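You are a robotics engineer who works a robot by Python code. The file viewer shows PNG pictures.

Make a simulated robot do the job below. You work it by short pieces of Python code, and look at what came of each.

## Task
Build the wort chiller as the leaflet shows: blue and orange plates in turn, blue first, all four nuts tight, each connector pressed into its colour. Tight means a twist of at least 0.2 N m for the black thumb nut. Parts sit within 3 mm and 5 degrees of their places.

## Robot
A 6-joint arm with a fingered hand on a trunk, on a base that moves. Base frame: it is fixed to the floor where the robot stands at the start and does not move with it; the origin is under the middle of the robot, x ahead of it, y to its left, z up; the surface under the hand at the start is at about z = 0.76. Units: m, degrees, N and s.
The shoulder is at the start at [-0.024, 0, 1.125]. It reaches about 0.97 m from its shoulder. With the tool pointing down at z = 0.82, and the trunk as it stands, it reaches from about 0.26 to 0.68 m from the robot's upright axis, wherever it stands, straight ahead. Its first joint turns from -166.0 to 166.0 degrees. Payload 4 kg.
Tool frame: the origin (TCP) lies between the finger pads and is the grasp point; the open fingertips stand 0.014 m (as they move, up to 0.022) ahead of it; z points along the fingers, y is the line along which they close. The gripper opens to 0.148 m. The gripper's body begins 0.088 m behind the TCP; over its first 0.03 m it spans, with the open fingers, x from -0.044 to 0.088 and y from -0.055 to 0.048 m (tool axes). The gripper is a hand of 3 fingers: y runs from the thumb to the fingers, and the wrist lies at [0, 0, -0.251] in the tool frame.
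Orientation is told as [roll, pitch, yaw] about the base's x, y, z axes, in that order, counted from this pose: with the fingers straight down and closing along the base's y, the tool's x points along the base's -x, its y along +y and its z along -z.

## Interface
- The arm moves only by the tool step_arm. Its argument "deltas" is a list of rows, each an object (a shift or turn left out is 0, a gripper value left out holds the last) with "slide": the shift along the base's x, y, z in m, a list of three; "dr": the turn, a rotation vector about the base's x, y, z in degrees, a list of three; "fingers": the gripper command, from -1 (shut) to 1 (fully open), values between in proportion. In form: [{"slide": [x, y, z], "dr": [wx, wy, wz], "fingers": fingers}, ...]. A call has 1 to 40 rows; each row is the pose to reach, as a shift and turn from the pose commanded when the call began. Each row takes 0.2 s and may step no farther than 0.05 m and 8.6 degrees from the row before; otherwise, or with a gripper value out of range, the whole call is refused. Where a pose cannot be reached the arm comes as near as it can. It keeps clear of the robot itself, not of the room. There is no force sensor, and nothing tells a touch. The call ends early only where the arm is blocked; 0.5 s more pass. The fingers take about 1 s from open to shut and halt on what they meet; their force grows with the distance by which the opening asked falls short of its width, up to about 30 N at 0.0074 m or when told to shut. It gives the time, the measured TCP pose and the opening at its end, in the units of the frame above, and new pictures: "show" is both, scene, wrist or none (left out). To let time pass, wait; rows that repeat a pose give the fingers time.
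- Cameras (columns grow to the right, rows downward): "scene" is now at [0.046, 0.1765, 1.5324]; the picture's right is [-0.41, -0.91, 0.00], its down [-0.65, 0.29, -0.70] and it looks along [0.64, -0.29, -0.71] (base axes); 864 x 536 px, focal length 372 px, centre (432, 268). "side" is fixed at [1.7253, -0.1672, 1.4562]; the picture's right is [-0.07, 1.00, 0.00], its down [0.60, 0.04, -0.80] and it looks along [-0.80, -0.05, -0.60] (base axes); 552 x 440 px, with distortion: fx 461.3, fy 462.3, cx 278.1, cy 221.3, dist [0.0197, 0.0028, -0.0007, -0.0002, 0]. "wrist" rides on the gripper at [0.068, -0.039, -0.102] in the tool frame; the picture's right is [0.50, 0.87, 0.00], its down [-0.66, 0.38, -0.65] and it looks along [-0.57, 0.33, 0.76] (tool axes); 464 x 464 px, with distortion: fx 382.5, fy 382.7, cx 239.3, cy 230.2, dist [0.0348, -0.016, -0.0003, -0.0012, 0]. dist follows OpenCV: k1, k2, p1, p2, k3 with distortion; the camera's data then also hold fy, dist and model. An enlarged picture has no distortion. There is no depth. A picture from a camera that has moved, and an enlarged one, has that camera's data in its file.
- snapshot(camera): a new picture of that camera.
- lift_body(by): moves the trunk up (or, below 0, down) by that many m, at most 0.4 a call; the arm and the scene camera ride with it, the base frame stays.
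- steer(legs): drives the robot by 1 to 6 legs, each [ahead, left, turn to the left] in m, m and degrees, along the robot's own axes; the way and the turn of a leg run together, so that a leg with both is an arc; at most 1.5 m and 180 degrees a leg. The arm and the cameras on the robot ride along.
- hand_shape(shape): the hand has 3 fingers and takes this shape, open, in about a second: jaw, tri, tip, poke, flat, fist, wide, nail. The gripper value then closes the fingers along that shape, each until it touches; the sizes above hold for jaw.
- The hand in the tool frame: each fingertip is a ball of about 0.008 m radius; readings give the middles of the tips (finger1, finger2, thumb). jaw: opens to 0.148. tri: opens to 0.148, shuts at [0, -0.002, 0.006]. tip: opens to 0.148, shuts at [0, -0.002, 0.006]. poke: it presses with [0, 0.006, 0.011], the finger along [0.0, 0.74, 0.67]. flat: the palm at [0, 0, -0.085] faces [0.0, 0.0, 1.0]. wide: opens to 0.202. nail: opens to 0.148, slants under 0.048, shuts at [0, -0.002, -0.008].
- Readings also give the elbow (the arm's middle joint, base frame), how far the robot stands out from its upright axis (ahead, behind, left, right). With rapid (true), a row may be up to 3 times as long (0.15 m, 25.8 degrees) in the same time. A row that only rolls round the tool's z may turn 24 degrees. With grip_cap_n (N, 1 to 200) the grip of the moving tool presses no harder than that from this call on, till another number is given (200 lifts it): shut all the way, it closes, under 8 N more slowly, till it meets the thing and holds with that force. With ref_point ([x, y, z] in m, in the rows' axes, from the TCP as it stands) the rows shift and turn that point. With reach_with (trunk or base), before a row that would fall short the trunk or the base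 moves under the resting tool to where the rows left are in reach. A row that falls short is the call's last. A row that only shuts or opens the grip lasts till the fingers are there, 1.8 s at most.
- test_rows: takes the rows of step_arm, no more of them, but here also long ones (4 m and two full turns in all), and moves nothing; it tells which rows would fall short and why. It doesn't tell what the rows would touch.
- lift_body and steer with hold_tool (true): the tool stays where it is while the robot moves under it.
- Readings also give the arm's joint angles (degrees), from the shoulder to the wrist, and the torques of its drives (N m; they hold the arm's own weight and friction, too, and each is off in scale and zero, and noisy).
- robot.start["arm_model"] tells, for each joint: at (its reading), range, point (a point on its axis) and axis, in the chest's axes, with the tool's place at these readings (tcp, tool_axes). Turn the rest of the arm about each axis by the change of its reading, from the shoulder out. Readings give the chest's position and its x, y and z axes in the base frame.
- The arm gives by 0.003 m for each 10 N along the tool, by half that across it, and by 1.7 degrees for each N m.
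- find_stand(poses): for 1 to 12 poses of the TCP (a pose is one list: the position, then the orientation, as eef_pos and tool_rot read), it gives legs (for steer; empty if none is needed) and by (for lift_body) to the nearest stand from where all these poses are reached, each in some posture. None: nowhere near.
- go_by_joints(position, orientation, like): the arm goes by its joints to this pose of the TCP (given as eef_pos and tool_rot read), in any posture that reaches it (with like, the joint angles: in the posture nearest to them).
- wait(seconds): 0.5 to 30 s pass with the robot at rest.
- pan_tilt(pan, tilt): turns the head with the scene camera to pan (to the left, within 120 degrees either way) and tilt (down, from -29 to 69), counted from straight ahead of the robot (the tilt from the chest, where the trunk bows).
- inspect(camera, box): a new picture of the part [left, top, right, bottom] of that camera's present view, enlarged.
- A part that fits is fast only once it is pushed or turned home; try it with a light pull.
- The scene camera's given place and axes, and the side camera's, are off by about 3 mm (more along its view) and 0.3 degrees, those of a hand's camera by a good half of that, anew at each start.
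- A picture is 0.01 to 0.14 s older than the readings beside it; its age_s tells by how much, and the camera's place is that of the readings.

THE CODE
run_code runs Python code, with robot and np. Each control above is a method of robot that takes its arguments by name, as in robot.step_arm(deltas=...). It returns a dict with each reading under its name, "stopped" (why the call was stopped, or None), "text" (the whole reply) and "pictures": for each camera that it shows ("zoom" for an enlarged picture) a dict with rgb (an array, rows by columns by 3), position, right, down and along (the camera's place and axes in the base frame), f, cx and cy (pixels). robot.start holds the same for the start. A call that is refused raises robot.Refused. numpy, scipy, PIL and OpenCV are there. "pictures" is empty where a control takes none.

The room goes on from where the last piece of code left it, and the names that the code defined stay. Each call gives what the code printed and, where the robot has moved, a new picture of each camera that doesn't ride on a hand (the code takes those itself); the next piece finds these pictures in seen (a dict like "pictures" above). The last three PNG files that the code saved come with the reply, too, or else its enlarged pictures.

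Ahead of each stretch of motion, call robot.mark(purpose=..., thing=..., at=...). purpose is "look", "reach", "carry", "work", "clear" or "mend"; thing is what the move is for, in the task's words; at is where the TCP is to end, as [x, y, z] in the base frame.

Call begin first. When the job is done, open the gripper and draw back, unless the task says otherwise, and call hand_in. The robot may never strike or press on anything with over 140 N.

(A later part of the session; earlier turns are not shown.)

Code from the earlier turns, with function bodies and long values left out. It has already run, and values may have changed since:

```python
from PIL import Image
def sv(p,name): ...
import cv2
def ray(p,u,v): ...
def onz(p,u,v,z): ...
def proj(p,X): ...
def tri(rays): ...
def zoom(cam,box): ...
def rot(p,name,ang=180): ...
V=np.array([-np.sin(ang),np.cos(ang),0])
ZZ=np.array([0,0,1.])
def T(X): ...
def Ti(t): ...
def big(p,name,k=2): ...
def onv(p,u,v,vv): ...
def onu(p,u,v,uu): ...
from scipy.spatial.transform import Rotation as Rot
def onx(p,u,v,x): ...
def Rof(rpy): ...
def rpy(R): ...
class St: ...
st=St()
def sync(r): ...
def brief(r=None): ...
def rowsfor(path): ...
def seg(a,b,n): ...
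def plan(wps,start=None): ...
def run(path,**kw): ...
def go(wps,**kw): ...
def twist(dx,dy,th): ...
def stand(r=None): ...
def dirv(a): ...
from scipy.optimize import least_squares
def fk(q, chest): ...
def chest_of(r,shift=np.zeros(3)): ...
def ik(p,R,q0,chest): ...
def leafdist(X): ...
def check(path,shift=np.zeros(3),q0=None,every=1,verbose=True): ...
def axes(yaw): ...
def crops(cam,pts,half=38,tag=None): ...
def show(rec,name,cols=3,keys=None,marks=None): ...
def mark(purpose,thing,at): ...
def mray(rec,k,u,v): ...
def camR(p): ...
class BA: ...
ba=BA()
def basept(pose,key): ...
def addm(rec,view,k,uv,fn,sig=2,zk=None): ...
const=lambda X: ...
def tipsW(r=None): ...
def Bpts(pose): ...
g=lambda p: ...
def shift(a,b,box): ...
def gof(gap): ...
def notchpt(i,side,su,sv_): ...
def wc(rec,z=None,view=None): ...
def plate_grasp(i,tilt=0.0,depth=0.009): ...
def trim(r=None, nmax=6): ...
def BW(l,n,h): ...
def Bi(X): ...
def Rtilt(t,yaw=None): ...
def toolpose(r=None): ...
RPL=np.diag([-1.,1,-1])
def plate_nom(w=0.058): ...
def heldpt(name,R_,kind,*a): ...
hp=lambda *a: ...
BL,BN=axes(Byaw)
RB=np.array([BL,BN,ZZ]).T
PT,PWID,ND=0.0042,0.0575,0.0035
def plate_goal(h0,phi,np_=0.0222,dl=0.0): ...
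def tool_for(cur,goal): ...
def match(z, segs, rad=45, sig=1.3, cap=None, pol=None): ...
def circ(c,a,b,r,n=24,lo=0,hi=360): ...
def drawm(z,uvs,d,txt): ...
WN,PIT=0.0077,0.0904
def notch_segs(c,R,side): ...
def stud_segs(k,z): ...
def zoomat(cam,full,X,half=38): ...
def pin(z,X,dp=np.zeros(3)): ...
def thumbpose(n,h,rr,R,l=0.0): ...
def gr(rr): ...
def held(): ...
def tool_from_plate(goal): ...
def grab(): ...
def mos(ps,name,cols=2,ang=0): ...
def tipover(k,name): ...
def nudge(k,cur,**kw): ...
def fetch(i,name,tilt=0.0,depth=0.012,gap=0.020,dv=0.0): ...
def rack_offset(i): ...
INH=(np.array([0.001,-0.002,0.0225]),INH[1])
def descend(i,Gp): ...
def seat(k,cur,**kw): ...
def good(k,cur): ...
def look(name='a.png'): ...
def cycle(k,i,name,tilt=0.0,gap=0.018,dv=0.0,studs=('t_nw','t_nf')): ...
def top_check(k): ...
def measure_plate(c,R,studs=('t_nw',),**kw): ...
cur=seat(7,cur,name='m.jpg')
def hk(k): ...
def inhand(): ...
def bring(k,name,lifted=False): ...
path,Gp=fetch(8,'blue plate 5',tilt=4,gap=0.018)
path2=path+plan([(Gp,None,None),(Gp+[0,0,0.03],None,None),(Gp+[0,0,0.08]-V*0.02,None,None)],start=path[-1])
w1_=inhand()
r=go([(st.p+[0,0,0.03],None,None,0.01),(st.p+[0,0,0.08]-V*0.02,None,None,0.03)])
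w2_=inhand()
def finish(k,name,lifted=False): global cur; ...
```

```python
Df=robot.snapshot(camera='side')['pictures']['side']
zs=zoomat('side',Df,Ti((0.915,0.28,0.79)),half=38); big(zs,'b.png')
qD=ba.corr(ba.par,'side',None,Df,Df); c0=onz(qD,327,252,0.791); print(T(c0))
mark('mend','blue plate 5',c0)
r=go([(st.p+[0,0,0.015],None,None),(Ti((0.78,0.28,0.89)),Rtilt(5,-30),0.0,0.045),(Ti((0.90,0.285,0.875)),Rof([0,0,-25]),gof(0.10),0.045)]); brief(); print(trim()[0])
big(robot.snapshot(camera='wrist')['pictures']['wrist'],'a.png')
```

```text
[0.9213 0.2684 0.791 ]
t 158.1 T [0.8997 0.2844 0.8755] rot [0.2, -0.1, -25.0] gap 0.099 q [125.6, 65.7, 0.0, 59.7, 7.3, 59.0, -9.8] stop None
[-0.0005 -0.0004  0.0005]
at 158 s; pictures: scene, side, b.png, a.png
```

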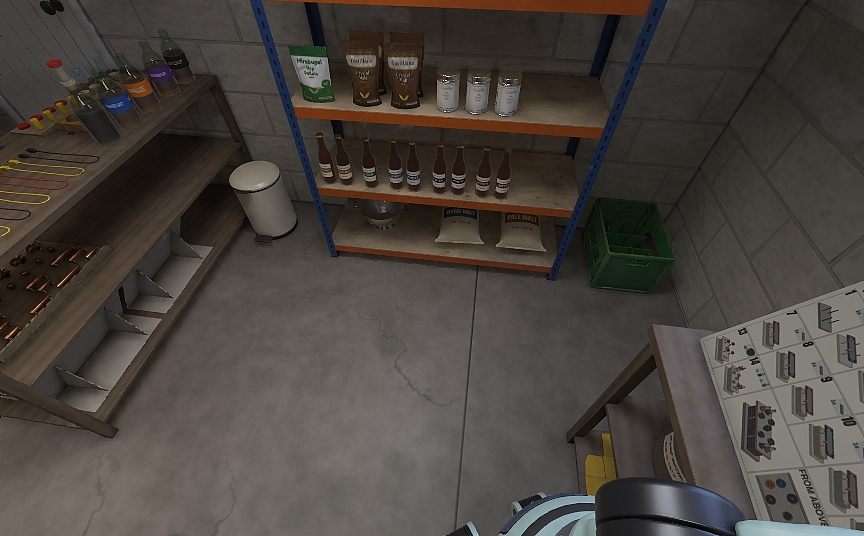

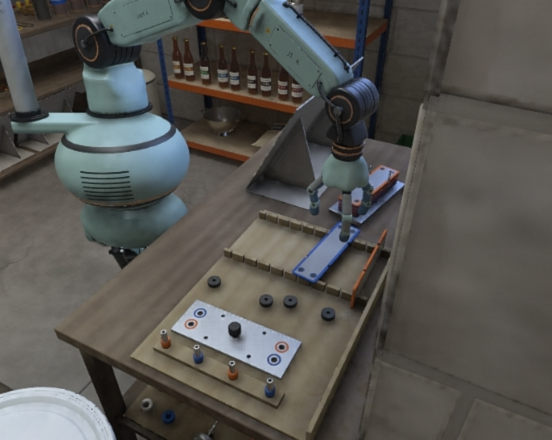

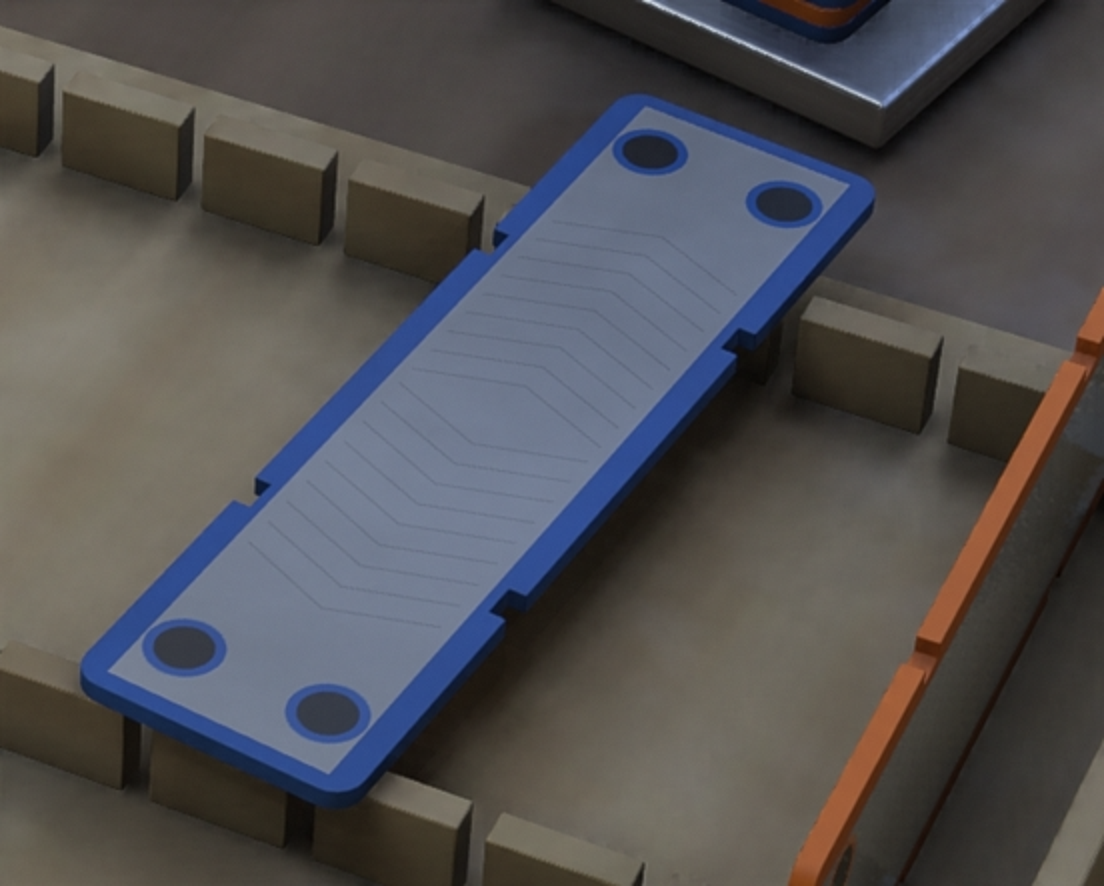

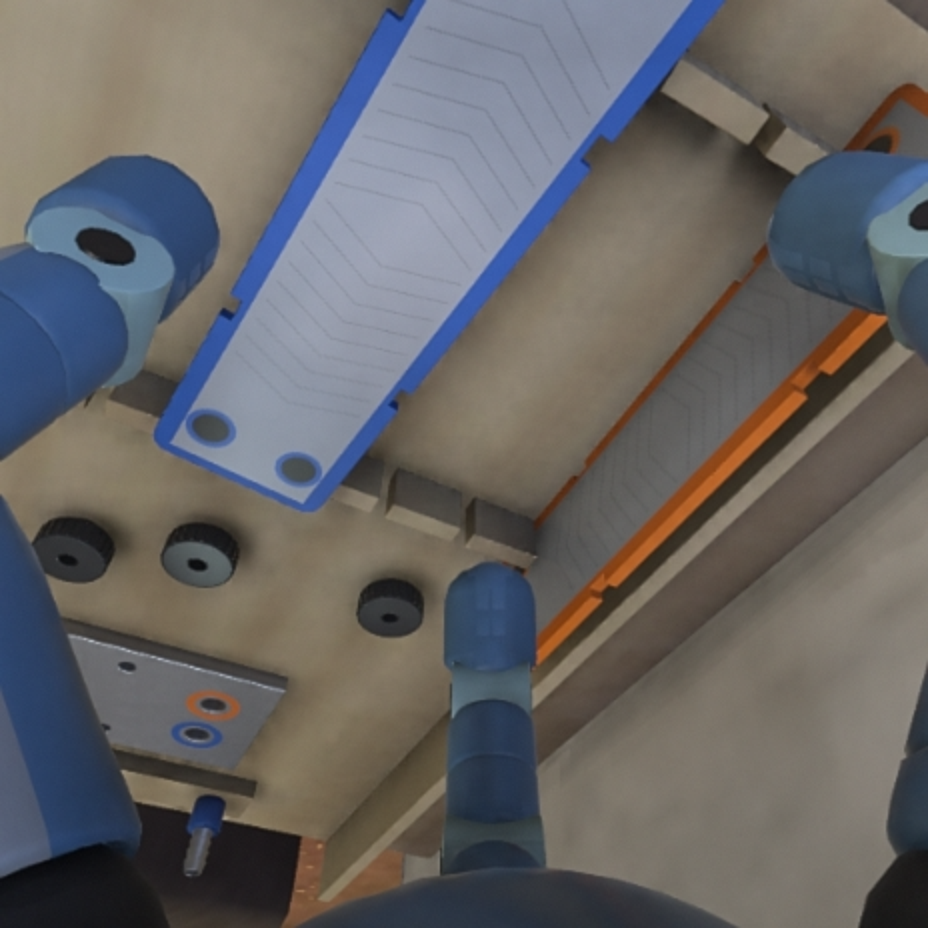

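```python
def fitpose(obs,c,R,sig=(6,8),vsig=0.7):
    def f(x):
        cc=c+x[:3]*1e-3; RR=R@Rot.from_rotvec(x[3:6]*1e-2).as_matrix(); dp=x[6:9]*1e-3
        return np.concatenate([(pin(z,X if kind=='b' else cc+RR@X,dp if kind!='s' else np.zeros(3))-uv)/s_ for kind,z,X,uv,s_,_ in obs]+[x[:3]/sig[0],x[3:6]/np.array(sig[1]),x[6:9]/vsig])
    o=least_squares(f,np.zeros(9),loss='soft_l1',f_scale=2); x=o.x
    res={ob[5]:round(float(np.linalg.norm(o.fun[2*i:2*i+2])),1) for i,ob in enumerate(obs)}
    return c+x[:3]*1e-3,R@Rot.from_rotvec(x[3:6]*1e-2).as_matrix(),x[6:9]*1e-3,res
Wf=robot.snapshot(camera='wrist')['pictures']['wrist']; qW=ba.corr(ba.par,'wrist',None,Wf,Wf)
hl=lambda sx,sn:np.array([sx*0.0881,sn*0.015,0]); nt=lambda sx,su,sn:np.array([sx*PIT/2+su*WN/2,sn*PWID/2,0])
obs=[('s',zs,hl(*a),np.array(uv)/2,0.7,str(a)) for a,uv in (((-1,-1),(650,152)),((-1,1),(784,204)),((1,-1),(184,647)),((1,1),(328,713)))]
obs+=[('w',qW,X,np.array(uv)/2,0.7,str(uv)) for X,uv in ((hl(1,-1),(211,428)),(hl(1,1),(298,468)),(nt(-1,-1,1),(613,141)),(nt(-1,1,1),(589,167)),(nt(1,-1,1),(411,392)),(nt(1,1,1),(399,408)),(nt(1,-1,-1),(230,295)),(nt(1,1,-1),(221,315)))]
Rz=lambda a:Rot.from_euler('z',a,degrees=True).as_matrix()
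cf,Rf,dp,res=fitpose(obs,c0,Rz(-27)); print(T(cf),Rot.from_matrix(Rf).as_euler('xyz',degrees=True),dp,res)
```

```text
[0.9137 0.2674 0.7918] [ -0.6898   0.0206 -30.392 ] [ 0.0008 -0.0009 -0.0005] {'(-1, -1)': 0.5, '(-1, 1)': 0.8, '(1, -1)': 1.0, '(1, 1)': 0.1, '(211, 428)': 1.1, '(298, 468)': 0.7, '(613, 141)': 1.3, '(589, 167)': 0.9, '(411, 392)': 0.5, '(399, 408)': 1.5, '(230, 295)': 1.0, '(221, 315)': 0.7}
at 158 s; pictures: none, as the robot has not moved
```

```python
yawf=Rot.from_matrix(Rf).as_euler('xyz',degrees=True)[2]; Lf,Nf=axes(yawf)
Gf=cf+Nf*0.0125; Gf[2]=0.7942
mark('mend','blue plate 5',Gf)
r=go([(Gf+[0,0,0.03],Rof([0,0,yawf]),None,0.03),(Gf,None,None,0.012)]); brief(); print(trim()[0])
wa=robot.snapshot(camera='wrist')['pictures']['wrist']; sa=crops('side',{'h':Gf},half=38)
r=go([(None,None,-1,1)],grip_cap_n=200); brief(); print(r['fingertips'])
wb=robot.snapshot(camera='wrist')['pictures']['wrist']; sb=crops('side',{'h':Gf},half=38)
mos([wa,wb,sa['z']['h'],sb['z']['h']],'a.png')
```

```text
t 159.5 T [0.916  0.2785 0.7953] rot [-0.1, 0.0, -30.3] gap 0.0996 q [126.4, 73.4, 0.0, 58.4, 7.7, 52.9, -6.2] stop None
[ 0.0001 -0.0014  0.0011]
t 162.0 T [0.916  0.2787 0.7958] rot [0.0, 0.0, -30.3] gap 0.0681 q [126.4, 73.4, 0.0, 58.5, 7.7, 52.8, -6.3] stop None
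[[0.0251, 0.0146, 0.0064], [-0.0247, 0.0156, 0.006], [0.0, -0.0567, 0.0062]]
at 162 s; pictures: scene, side, a.png
```

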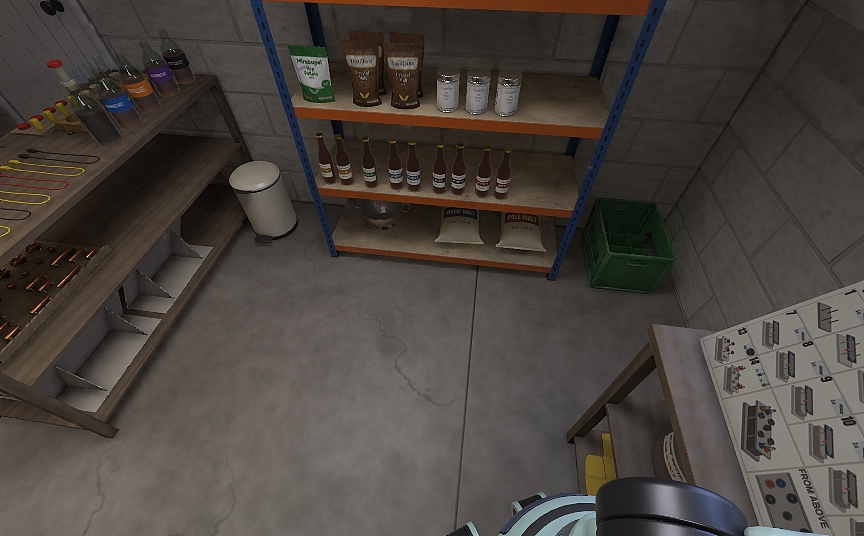

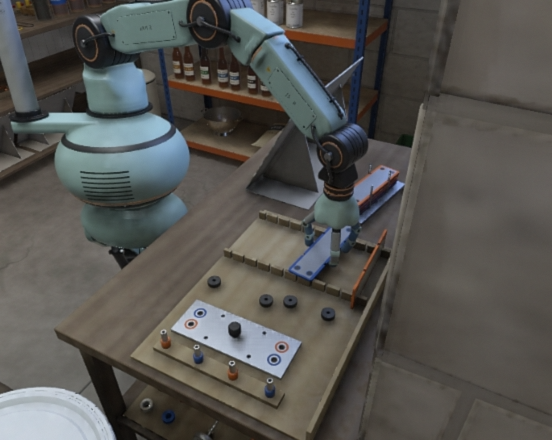

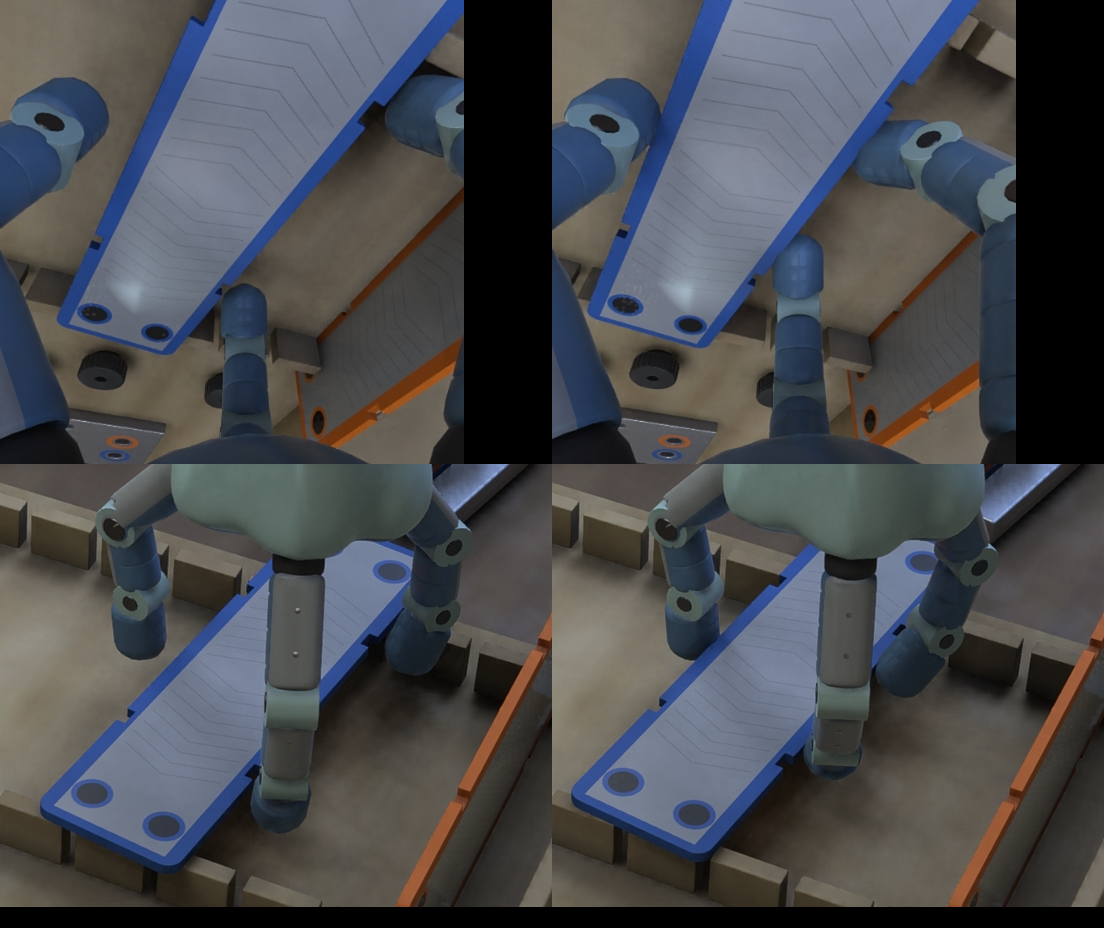

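```python
mark('carry','blue plate 5',BW(0,0.021,0.047))
r=go([(st.p+[0,0,0.016],None,None,0.008)]); brief(); print(r['fingertips'])
wb=robot.snapshot(camera='wrist')['pictures']['wrist']; sb=crops('side',{'h':Gf},half=38)
mos([wb,sb['z']['h']],'a.png')
```

```text
t 162.9 T [0.9132 0.2799 0.8117] rot [0.3, 0.1, -30.2] gap 0.0638 q [126.4, 71.7, 0.0, 59.1, 7.6, 53.8, -6.1] stop None
[[0.0168, 0.0135, 0.007], [-0.0271, 0.0157, 0.0057], [0.0005, -0.0587, 0.0061]]
at 163 s; pictures: scene, side, a.png
```

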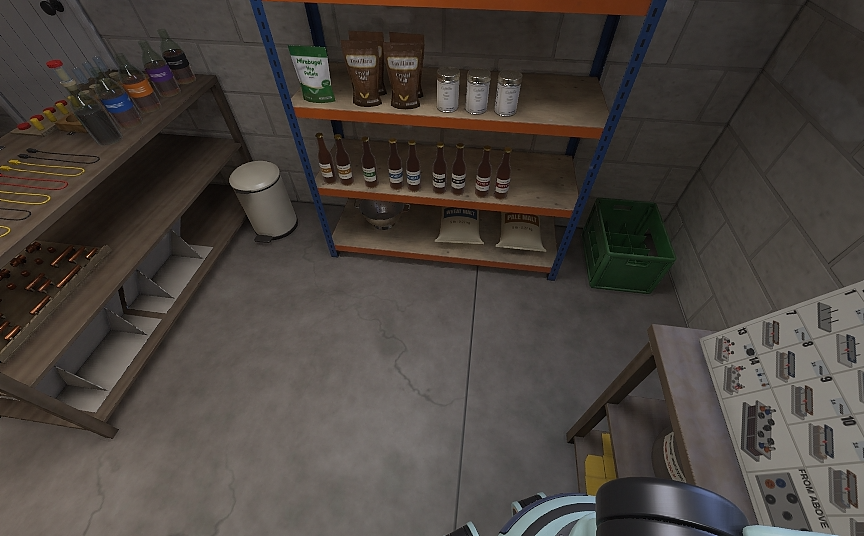

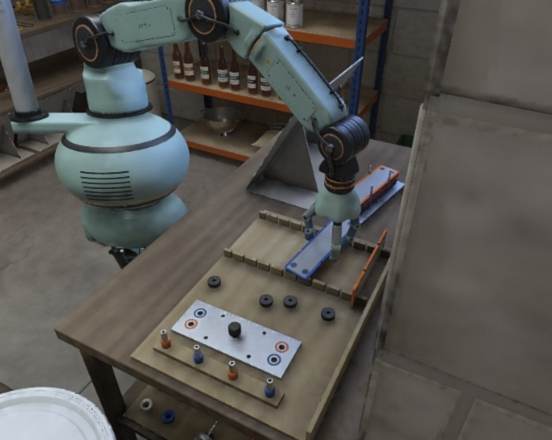

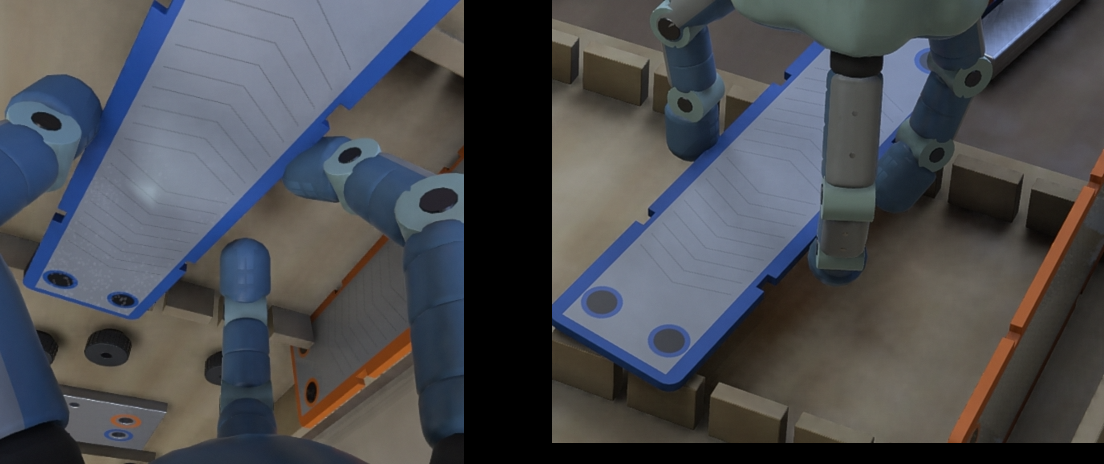

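```python
Wf=robot.snapshot(camera='wrist')['pictures']['wrist']; qW=ba.corr(ba.par,'wrist',None,Wf,Wf)
zs=ba.corr(ba.par,'side',None,sb['full'],sb['z']['h'])
obs=[('s',zs,X,np.array(uv)-[552,0],1,str(uv)) for X,uv in ((hl(1,-1),(601,302)),(hl(1,1),(669,341)),(nt(-1,-1,-1),(785,73)),(nt(1,-1,-1),(649,210)),(nt(1,-1,1),(778,279)))]
obs+=[('w',qW,X,np.array(uv,float),1,str(uv)) for X,uv in ((hl(1,-1),(61,280)),(hl(1,1),(122,299)),(nt(-1,-1,1),(344,107)),(nt(-1,1,1),(329,123)),(nt(1,-1,1),(190,265)),(nt(1,-1,-1),(58,204)),(nt(-1,1,-1),(155,2)))]
cf,Rf,dp,res=fitpose(obs,cf,Rf,sig=(20,20)); print(T(cf),Rot.from_matrix(Rf).as_euler('xyz',degrees=True),dp,res)
for k,X in tipsW().items(): print(k,Rf.T@(X-cf)*1e3)
```

```text
[0.9135 0.2556 0.8038] [ -2.1221   6.102  -34.9525] [ 0.0008  0.0003 -0.0004] {'(601, 302)': 1.3, '(669, 341)': 1.5, '(785, 73)': 2.9, '(649, 210)': 0.3, '(778, 279)': 2.7, '(61, 280)': 2.4, '(122, 299)': 0.1, '(344, 107)': 2.9, '(329, 123)': 2.4, '(190, 265)': 3.9, '(58, 204)': 1.4, '(155, 2)': 2.0}
f0 [-23.0885  35.8397  -0.1377]
f1 [20.103  41.4417  5.9332]
f2 [ -1.0398 -34.8225   0.0993]
at 163 s; pictures: none, as the robot has not moved
```

```python
mark('mend','blue plate 5',Gf)
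r=go([(Gf+[0,0,0.0005],None,None,0.008),(None,None,gof(0.112),1)]); brief(); print(r['fingertips'])
def flat_segs(c,R,sx,sn):
    f=lambda x,y:c+R@np.array([sx*PIT/2+x,sn*(PWID/2-y),0]); a=WN/2; e=0.006
    return [[f(-a-e,0),f(-a,0),f(-a,ND),f(a,ND),f(a,0),f(a+e,0)]],f(0,0)
def measure_flat(c,R,name='b.png',rad=60,srad=14,notches=((-1,1),(1,-1),(1,1),(-1,-1)),wholes=((1,1),(1,-1)),sholes=((1,1),(1,-1)),studs=()):
    Wf=robot.snapshot(camera='wrist')['pictures']['wrist']; Df=robot.snapshot(camera='side')['pictures']['side']; obs=[]; ims=[]
    for a in notches:
        sg,X=flat_segs(c,R,*a); z=zoomat('wrist',Wf,X)
        if z is None: continue
        d,sc,uvs=match(z,sg,rad=rad); obs.append(('w',z,R.T@(X-c),pin(z,X)+d,3,f'n{a}')); ims.append(drawm(z,uvs,d,f'n{a} {sc:.1f}'))
    for a in wholes:
        X=c+R@hl(*a); z=zoomat('wrist',Wf,X)
        if z is None: continue
        d,sc,uvs=match(z,[circ(X,R[:,0],R[:,1],0.0056),circ(X,R[:,0],R[:,1],0.0075)],rad=rad); obs.append(('w',z,hl(*a),pin(z,X)+d,2,f'h{a}')); ims.append(drawm(z,uvs,d,f'h{a} {sc:.1f}'))
    for k in studs:
        z=zoomat('wrist',Wf,basept('B0',k)(ba.par))
        if z is None: continue
        sg,X=stud_segs(k,z); d,sc,uvs=match(z,sg,rad=60); obs.append(('b',z,X,pin(z,X)+d,2.0,k)); ims.append(drawm(z,uvs,d,f'{k} {sc:.1f}'))
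    z=zoomat('side',Df,c,half=38); zz_=dict(z)
    for a in sholes:
        X=c+R@hl(*a); d,sc,uvs=match(z,[circ(X,R[:,0],R[:,1],0.0056),circ(X,R[:,0],R[:,1],0.0075)],rad=srad,sig=0.8); obs.append(('s',z,hl(*a),pin(z,X)+d,0.7,f's{a}')); zz_['rgb']=drawm(zz_,uvs,d,'')
    ims.append(cv2.resize(zz_['rgb'],(464,372)))
    cc,RR,dp,res=fitpose(obs,c,R); mos(ims,name,cols=4)
    print('T',T(cc),'B mm',Bi(cc)*1e3,Rot.from_matrix(RR).as_euler('xyz',degrees=True),'view',dp,res); return cc,RR
cf,Rf=measure_flat(np.r_[cf[:2],0.7918],Rz(-35),rad=100,srad=25)
print('rail',T(onz(zs0:=zoomat('side',Df,Ti((0.915,0.28,0.79)),half=38),400,160,0.7875)))
```

```text
t 164.8 T [0.9149 0.2792 0.7952] rot [0.1, 0.1, -30.3] gap 0.1129 q [126.4, 73.3, 0.0, 58.7, 7.8, 52.6, -6.1] stop None
[[0.0544, 0.0318, 0.0071], [-0.0552, 0.0323, 0.0059], [0.0, -0.0639, 0.0061]]
T [0.9163 0.2577 0.7907] B mm [270.5068  44.5383  16.4951] [ -2.3558  -2.8997 -32.5869] view [-0.0002 -0.003  -0.0001] {'n(-1, 1)': 1.5, 'n(1, -1)': 2.5, 'n(1, 1)': 4.7, 'h(1, 1)': 121.2, 'h(1, -1)': 1.0, 's(1, 1)': 59.1, 's(1, -1)': 30.7}
rail [0.8559 0.3075 0.7875]
at 165 s; pictures: scene, side, b.png
```

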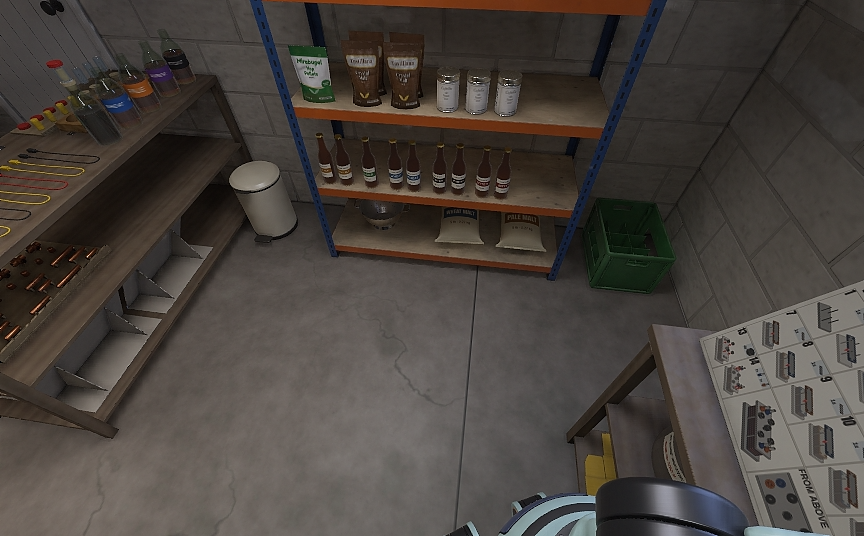

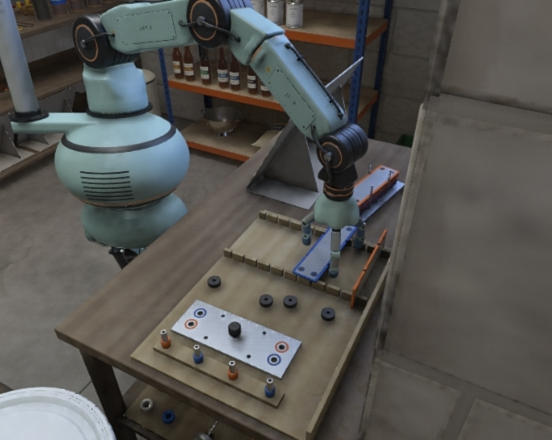

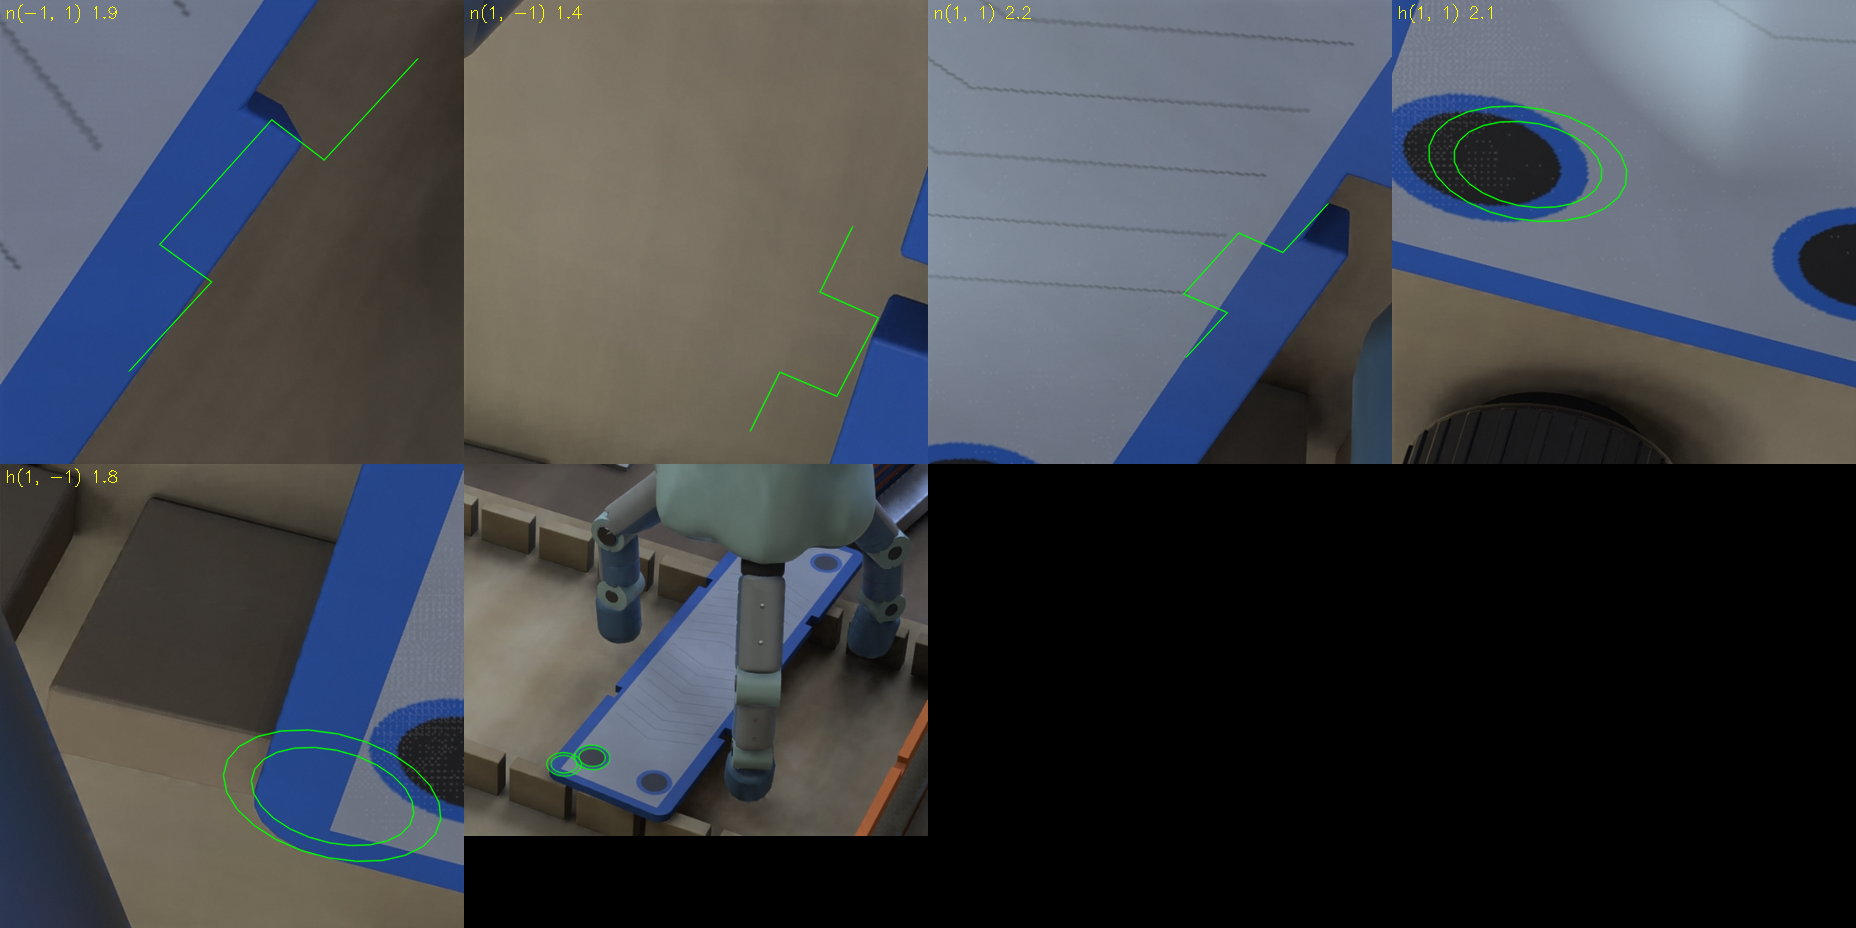

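```python
Df=robot.snapshot(camera='side')['pictures']['side']; z=zoomat('side',Df,Ti((0.9135,0.2556,0.7918)),half=38)
a,b_,c_=[onz(z,*uv,0.7918) for uv in ((151.1,348.9),(226,378.7),(429.5,117.9))]
yw=np.degrees(np.arctan2(*(b_-c_)[[1,0]])); print(yw)
cf,Rf=measure_flat((a+c_)/2,Rz(yw),rad=50,sholes=((1,1),(1,-1),(-1,1)))
```

```text
-27.107998100525037
T [0.9104 0.2621 0.7918] B mm [263.7656  47.5545  17.6767] [ -0.0586  -0.0624 -27.141 ] view [ 0.0017  0.     -0.001 ] {'n(-1, 1)': 0.1, 'n(1, -1)': 1.6, 'n(1, 1)': 1.5, 'h(1, 1)': 0.8, 'h(1, -1)': 0.9, 's(1, 1)': 0.7, 's(1, -1)': 0.8, 's(-1, 1)': 1.0}
at 165 s; pictures: b.png
```

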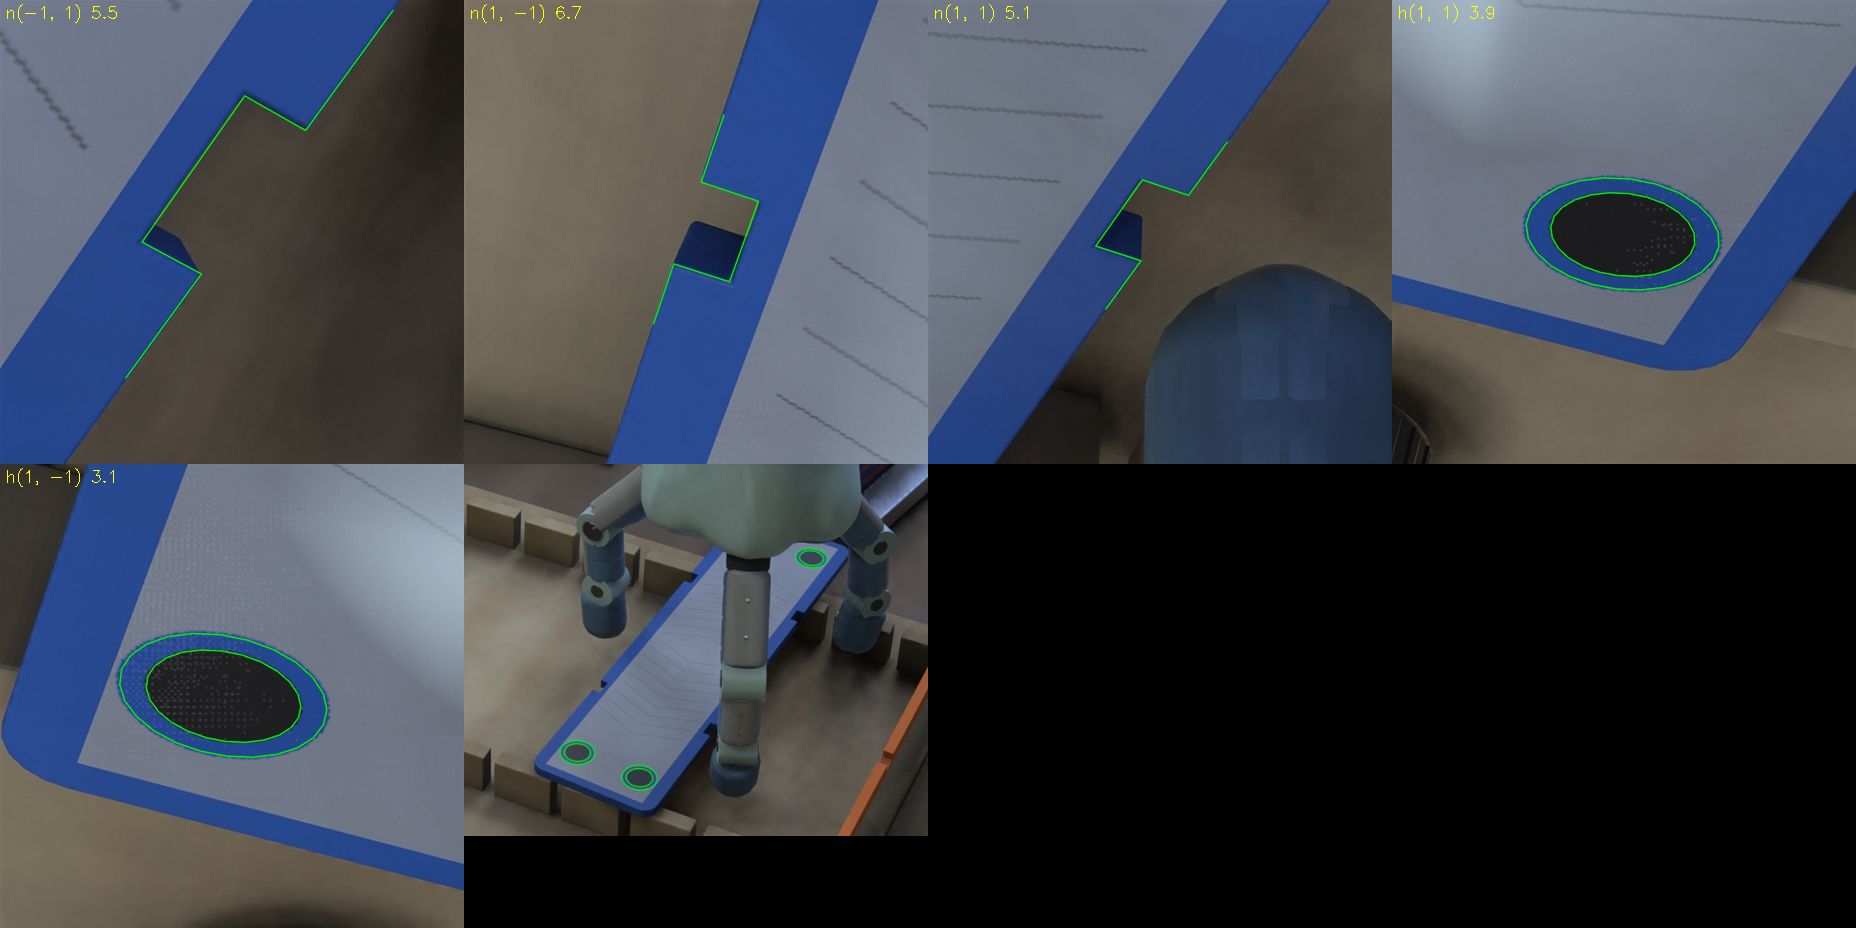

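```python
yawf=Rot.from_matrix(Rf).as_euler('xyz',degrees=True)[2]; Lf,Nf=axes(yawf)
Gf=cf+Nf*0.0195+Lf*0.001; Gf[2]=0.7925
r=go([(Gf,Rof([0,0,yawf]),gof(0.100),2)]); brief(); print(r['fingertips'])
r=go([(None,None,-1,1)],grip_cap_n=7); brief(); print(r['fingertips'])
wa=robot.snapshot(camera='wrist')['pictures']['wrist']; sa=crops('side',{'h':Gf},half=38)
mos([wa,sa['z']['h']],'a.png')
```

```text
t 165.7 T [0.9118 0.281  0.7919] rot [0.1, 0.0, -27.2] gap 0.0668 q [126.0, 73.8, 0.0, 58.0, 7.8, 52.9, -9.0] stop None
[[0.0284, 0.0177, 0.004], [-0.027, 0.0189, 0.0036], [-0.0009, -0.0428, 0.0052]]
t 166.7 T [0.9121 0.281  0.7921] rot [0.1, 0.0, -27.2] gap 0.0591 q [126.1, 73.8, 0.0, 58.0, 7.7, 52.9, -9.0] stop None
[[0.0247, 0.0158, 0.004], [-0.025, 0.018, 0.0039], [-0.0002, -0.0425, 0.0061]]
at 167 s; pictures: scene, side, a.png
```

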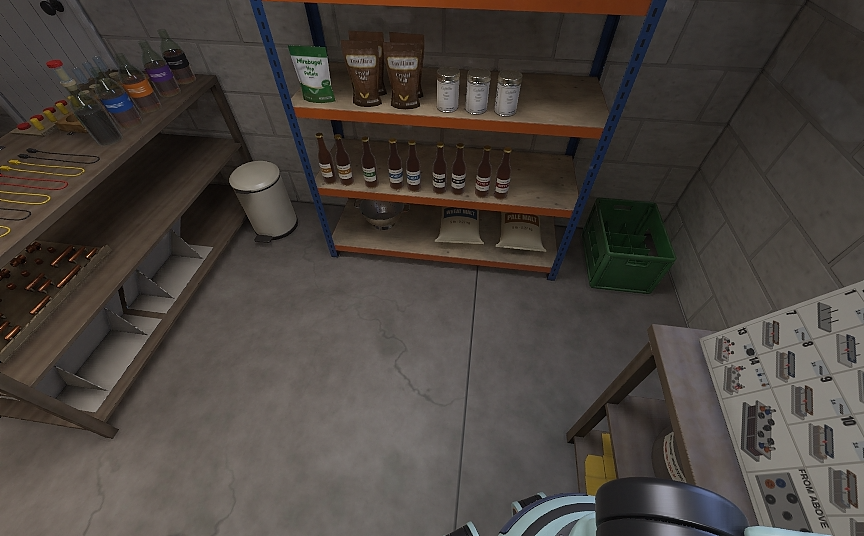

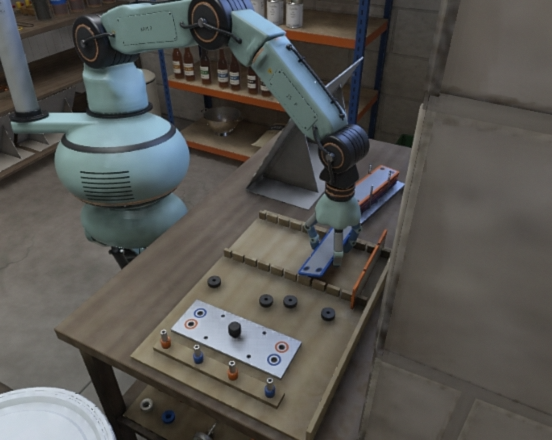

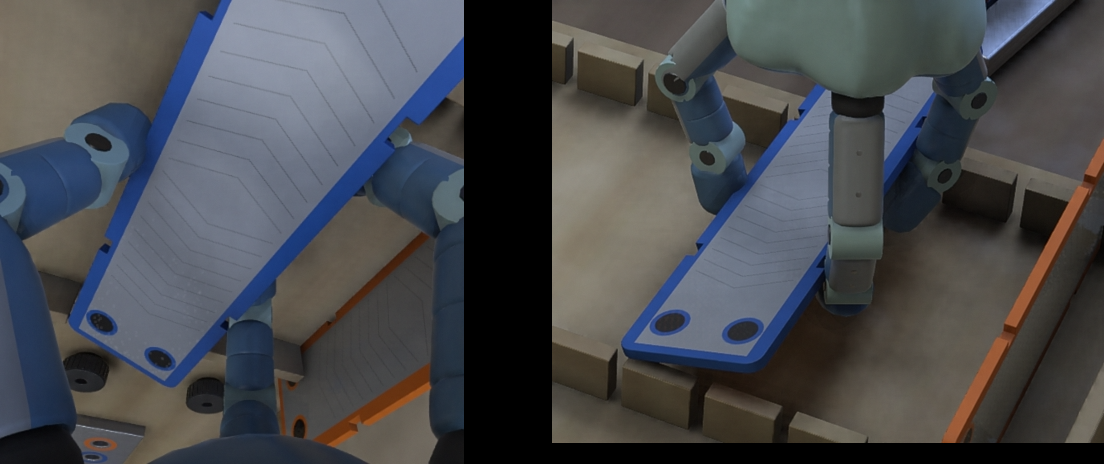

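```python
def rowsfor(path):
    out=[]; last=st.g
    for p,R,g_ in path:
        row={'slide':[float(x) for x in p-st.p],'dr':[float(x) for x in np.degrees(Rot.from_matrix(R@st.R.T).as_rotvec())]}
        if abs(g_-last)>1e-9: row['fingers']=float(np.clip(g_,-1,1)); last=g_
        out.append(row)
    return out
Wf=robot.snapshot(camera='wrist')['pictures']['wrist']; qW=ba.corr(ba.par,'wrist',None,Wf,Wf)
zs=ba.corr(ba.par,'side',None,sa['full'],sa['z']['h'])
obs=[('s',zs,X,np.array(uv)-[552,0],1,str(uv)) for X,uv in ((hl(1,-1),(670,322)),(hl(1,1),(743,330)),(nt(-1,-1,-1),(799,110)),(nt(1,-1,-1),(696,244)))]
obs+=[('w',qW,X,np.array(uv,float),1,str(uv)) for X,uv in ((hl(1,-1),(102,321)),(hl(1,1),(160,357)),(nt(-1,-1,1),(408,122)),(nt(-1,1,1),(393,145)),(nt(1,-1,-1),(104,236)),(nt(-1,1,-1),(201,13)))]
cf,Rf,dp,res=fitpose(obs,cf+[0,0,0.01],Rf@Rot.from_euler('x',20,degrees=True).as_matrix(),sig=(20,20)); print(T(cf),Rot.from_matrix(Rf).as_euler('xyz',degrees=True),dp,res)
cf,Rf=measure_flat(cf,Rf,rad=50,notches=((-1,1),(1,-1),(-1,-1)))
for k,X in tipsW().items(): print(k,Rf.T@(X-cf)*1e3)
print('edges z',[(cf+Rf@np.array([sx*0.1,sn*0.0288,-0.0045]))[2] for sx in (-1,1) for sn in (-1,1)])
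```

```text
[0.9072 0.2702 0.8008] [ 17.2032   0.3216 -26.0313] [-0.      0.0006  0.0002] {'(670, 322)': 0.8, '(743, 330)': 0.6, '(799, 110)': 1.8, '(696, 244)': 1.3, '(102, 321)': 0.3, '(160, 357)': 0.5, '(408, 122)': 5.8, '(393, 145)': 2.3, '(104, 236)': 1.0, '(201, 13)': 0.8}
T [0.9076 0.2699 0.802 ] B mm [259.3415  54.4777  27.837 ] [ 18.2281   1.0076 -25.8809] view [ 0.0003  0.     -0.0003] {'n(-1, 1)': 0.2, 'n(1, -1)': 1.2, 'h(1, 1)': 0.6, 'h(1, -1)': 0.4, 's(1, 1)': 0.2, 's(1, -1)': 0.1}
f0 [-20.1139  21.8986 -22.1985]
f1 [ 29.6141  23.2068 -21.5992]
f2 [  3.4726 -34.5611  -5.4865]
edges z [np.float64(0.7904841528340423), np.float64(0.8084986786936169), np.float64(0.7869670145355919), np.float64(0.8049815403951665)]
at 167 s; pictures: b.png
```

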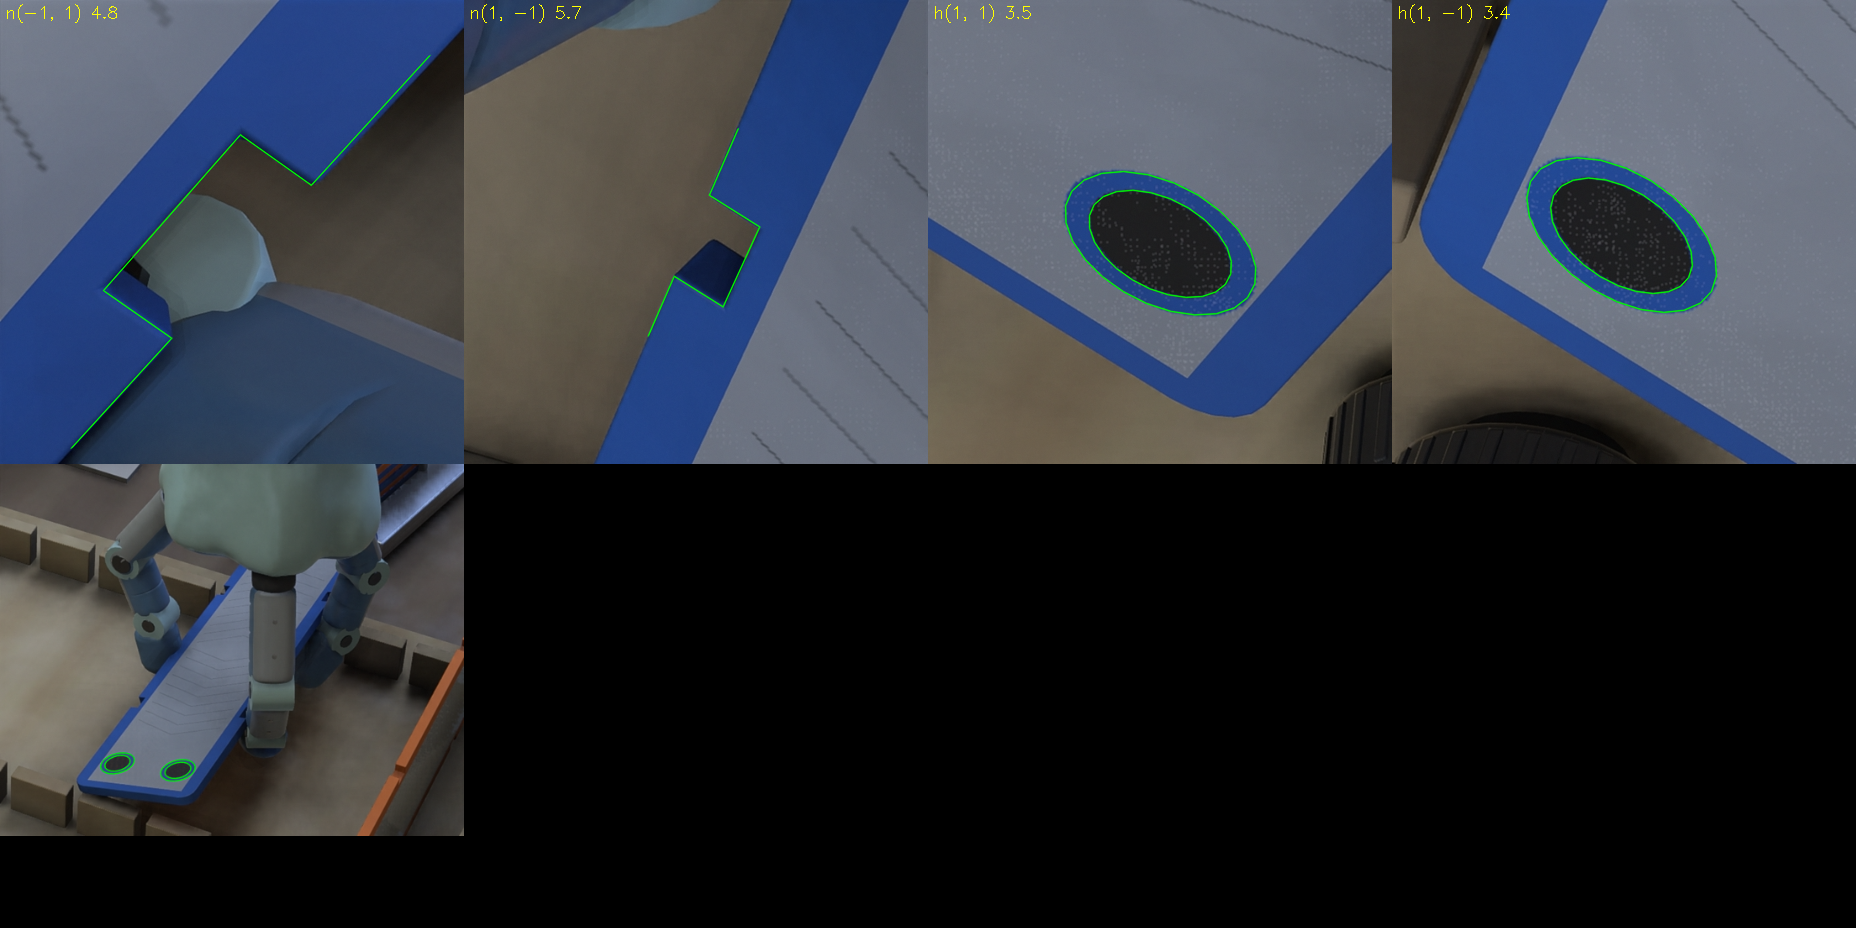

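```python
mark('mend','blue plate 5',st.p)
r=go([(st.p-Nf*0.003+[0,0,0.001],None,gof(0.108),3)]); brief(); print(r['fingertips'])
Df=robot.snapshot(camera='side')['pictures']['side']; z=zoomat('side',Df,Ti((0.91,0.265,0.7918)),half=38)
def findflat(z,c,yaws,h):
    best=None
    for yw in yaws:
        R=Rz(yw); sg=[circ(c+R@hl(*a),R[:,0],R[:,1],rr,12) for a in ((1,1),(1,-1),(-1,1)) for rr in (0.0056,0.0075)]
        d,sc,_=match(z,sg,rad=50,sig=0.8)
        if best is None or sc>best[0]: best=(sc,yw,onz(z,*(pin(z,c)+d),h))
    return best
sc,yw,c1=findflat(z,Ti((0.91,0.265,0.7918)),np.arange(-34,-18,1.0),0.7918); print(sc,yw,T(c1))
cf,Rf=measure_flat(c1,Rz(yw),rad=50,sholes=((1,1),(1,-1),(-1,1)))
for k,X in tipsW().items(): print(k,Rf.T@(X-cf)*1e3)
```

```text
t 167.8 T [0.9128 0.2793 0.7933] rot [0.1, 0.0, -27.2] gap 0.0983 q [126.1, 73.5, 0.0, 58.4, 7.8, 52.7, -9.0] stop None
[[0.0471, 0.0285, 0.0061], [-0.0481, 0.029, 0.0058], [-0.0001, -0.0663, 0.006]]
2.779726609310868 -25.0 [0.9063 0.2628 0.7918]
T [0.9072 0.2639 0.7922] B mm [260.263   48.6086  18.039 ] [  0.0153  -0.0683 -25.6088] view [ 0.0005 -0.0003 -0.0003] {'n(-1, 1)': 0.3, 'n(1, -1)': 1.2, 'n(1, 1)': 1.4, 'h(1, 1)': 0.7, 'h(1, -1)': 0.8, 's(1, 1)': 0.5, 's(1, -1)': 0.5, 's(-1, 1)': 0.8}
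f0 [-41.3408  45.3858  -4.9214]
f1 [53.8367 43.2416 -4.7335]
f2 [  3.2085 -50.6884  -5.0143]
at 168 s; pictures: scene, side, b.png
```

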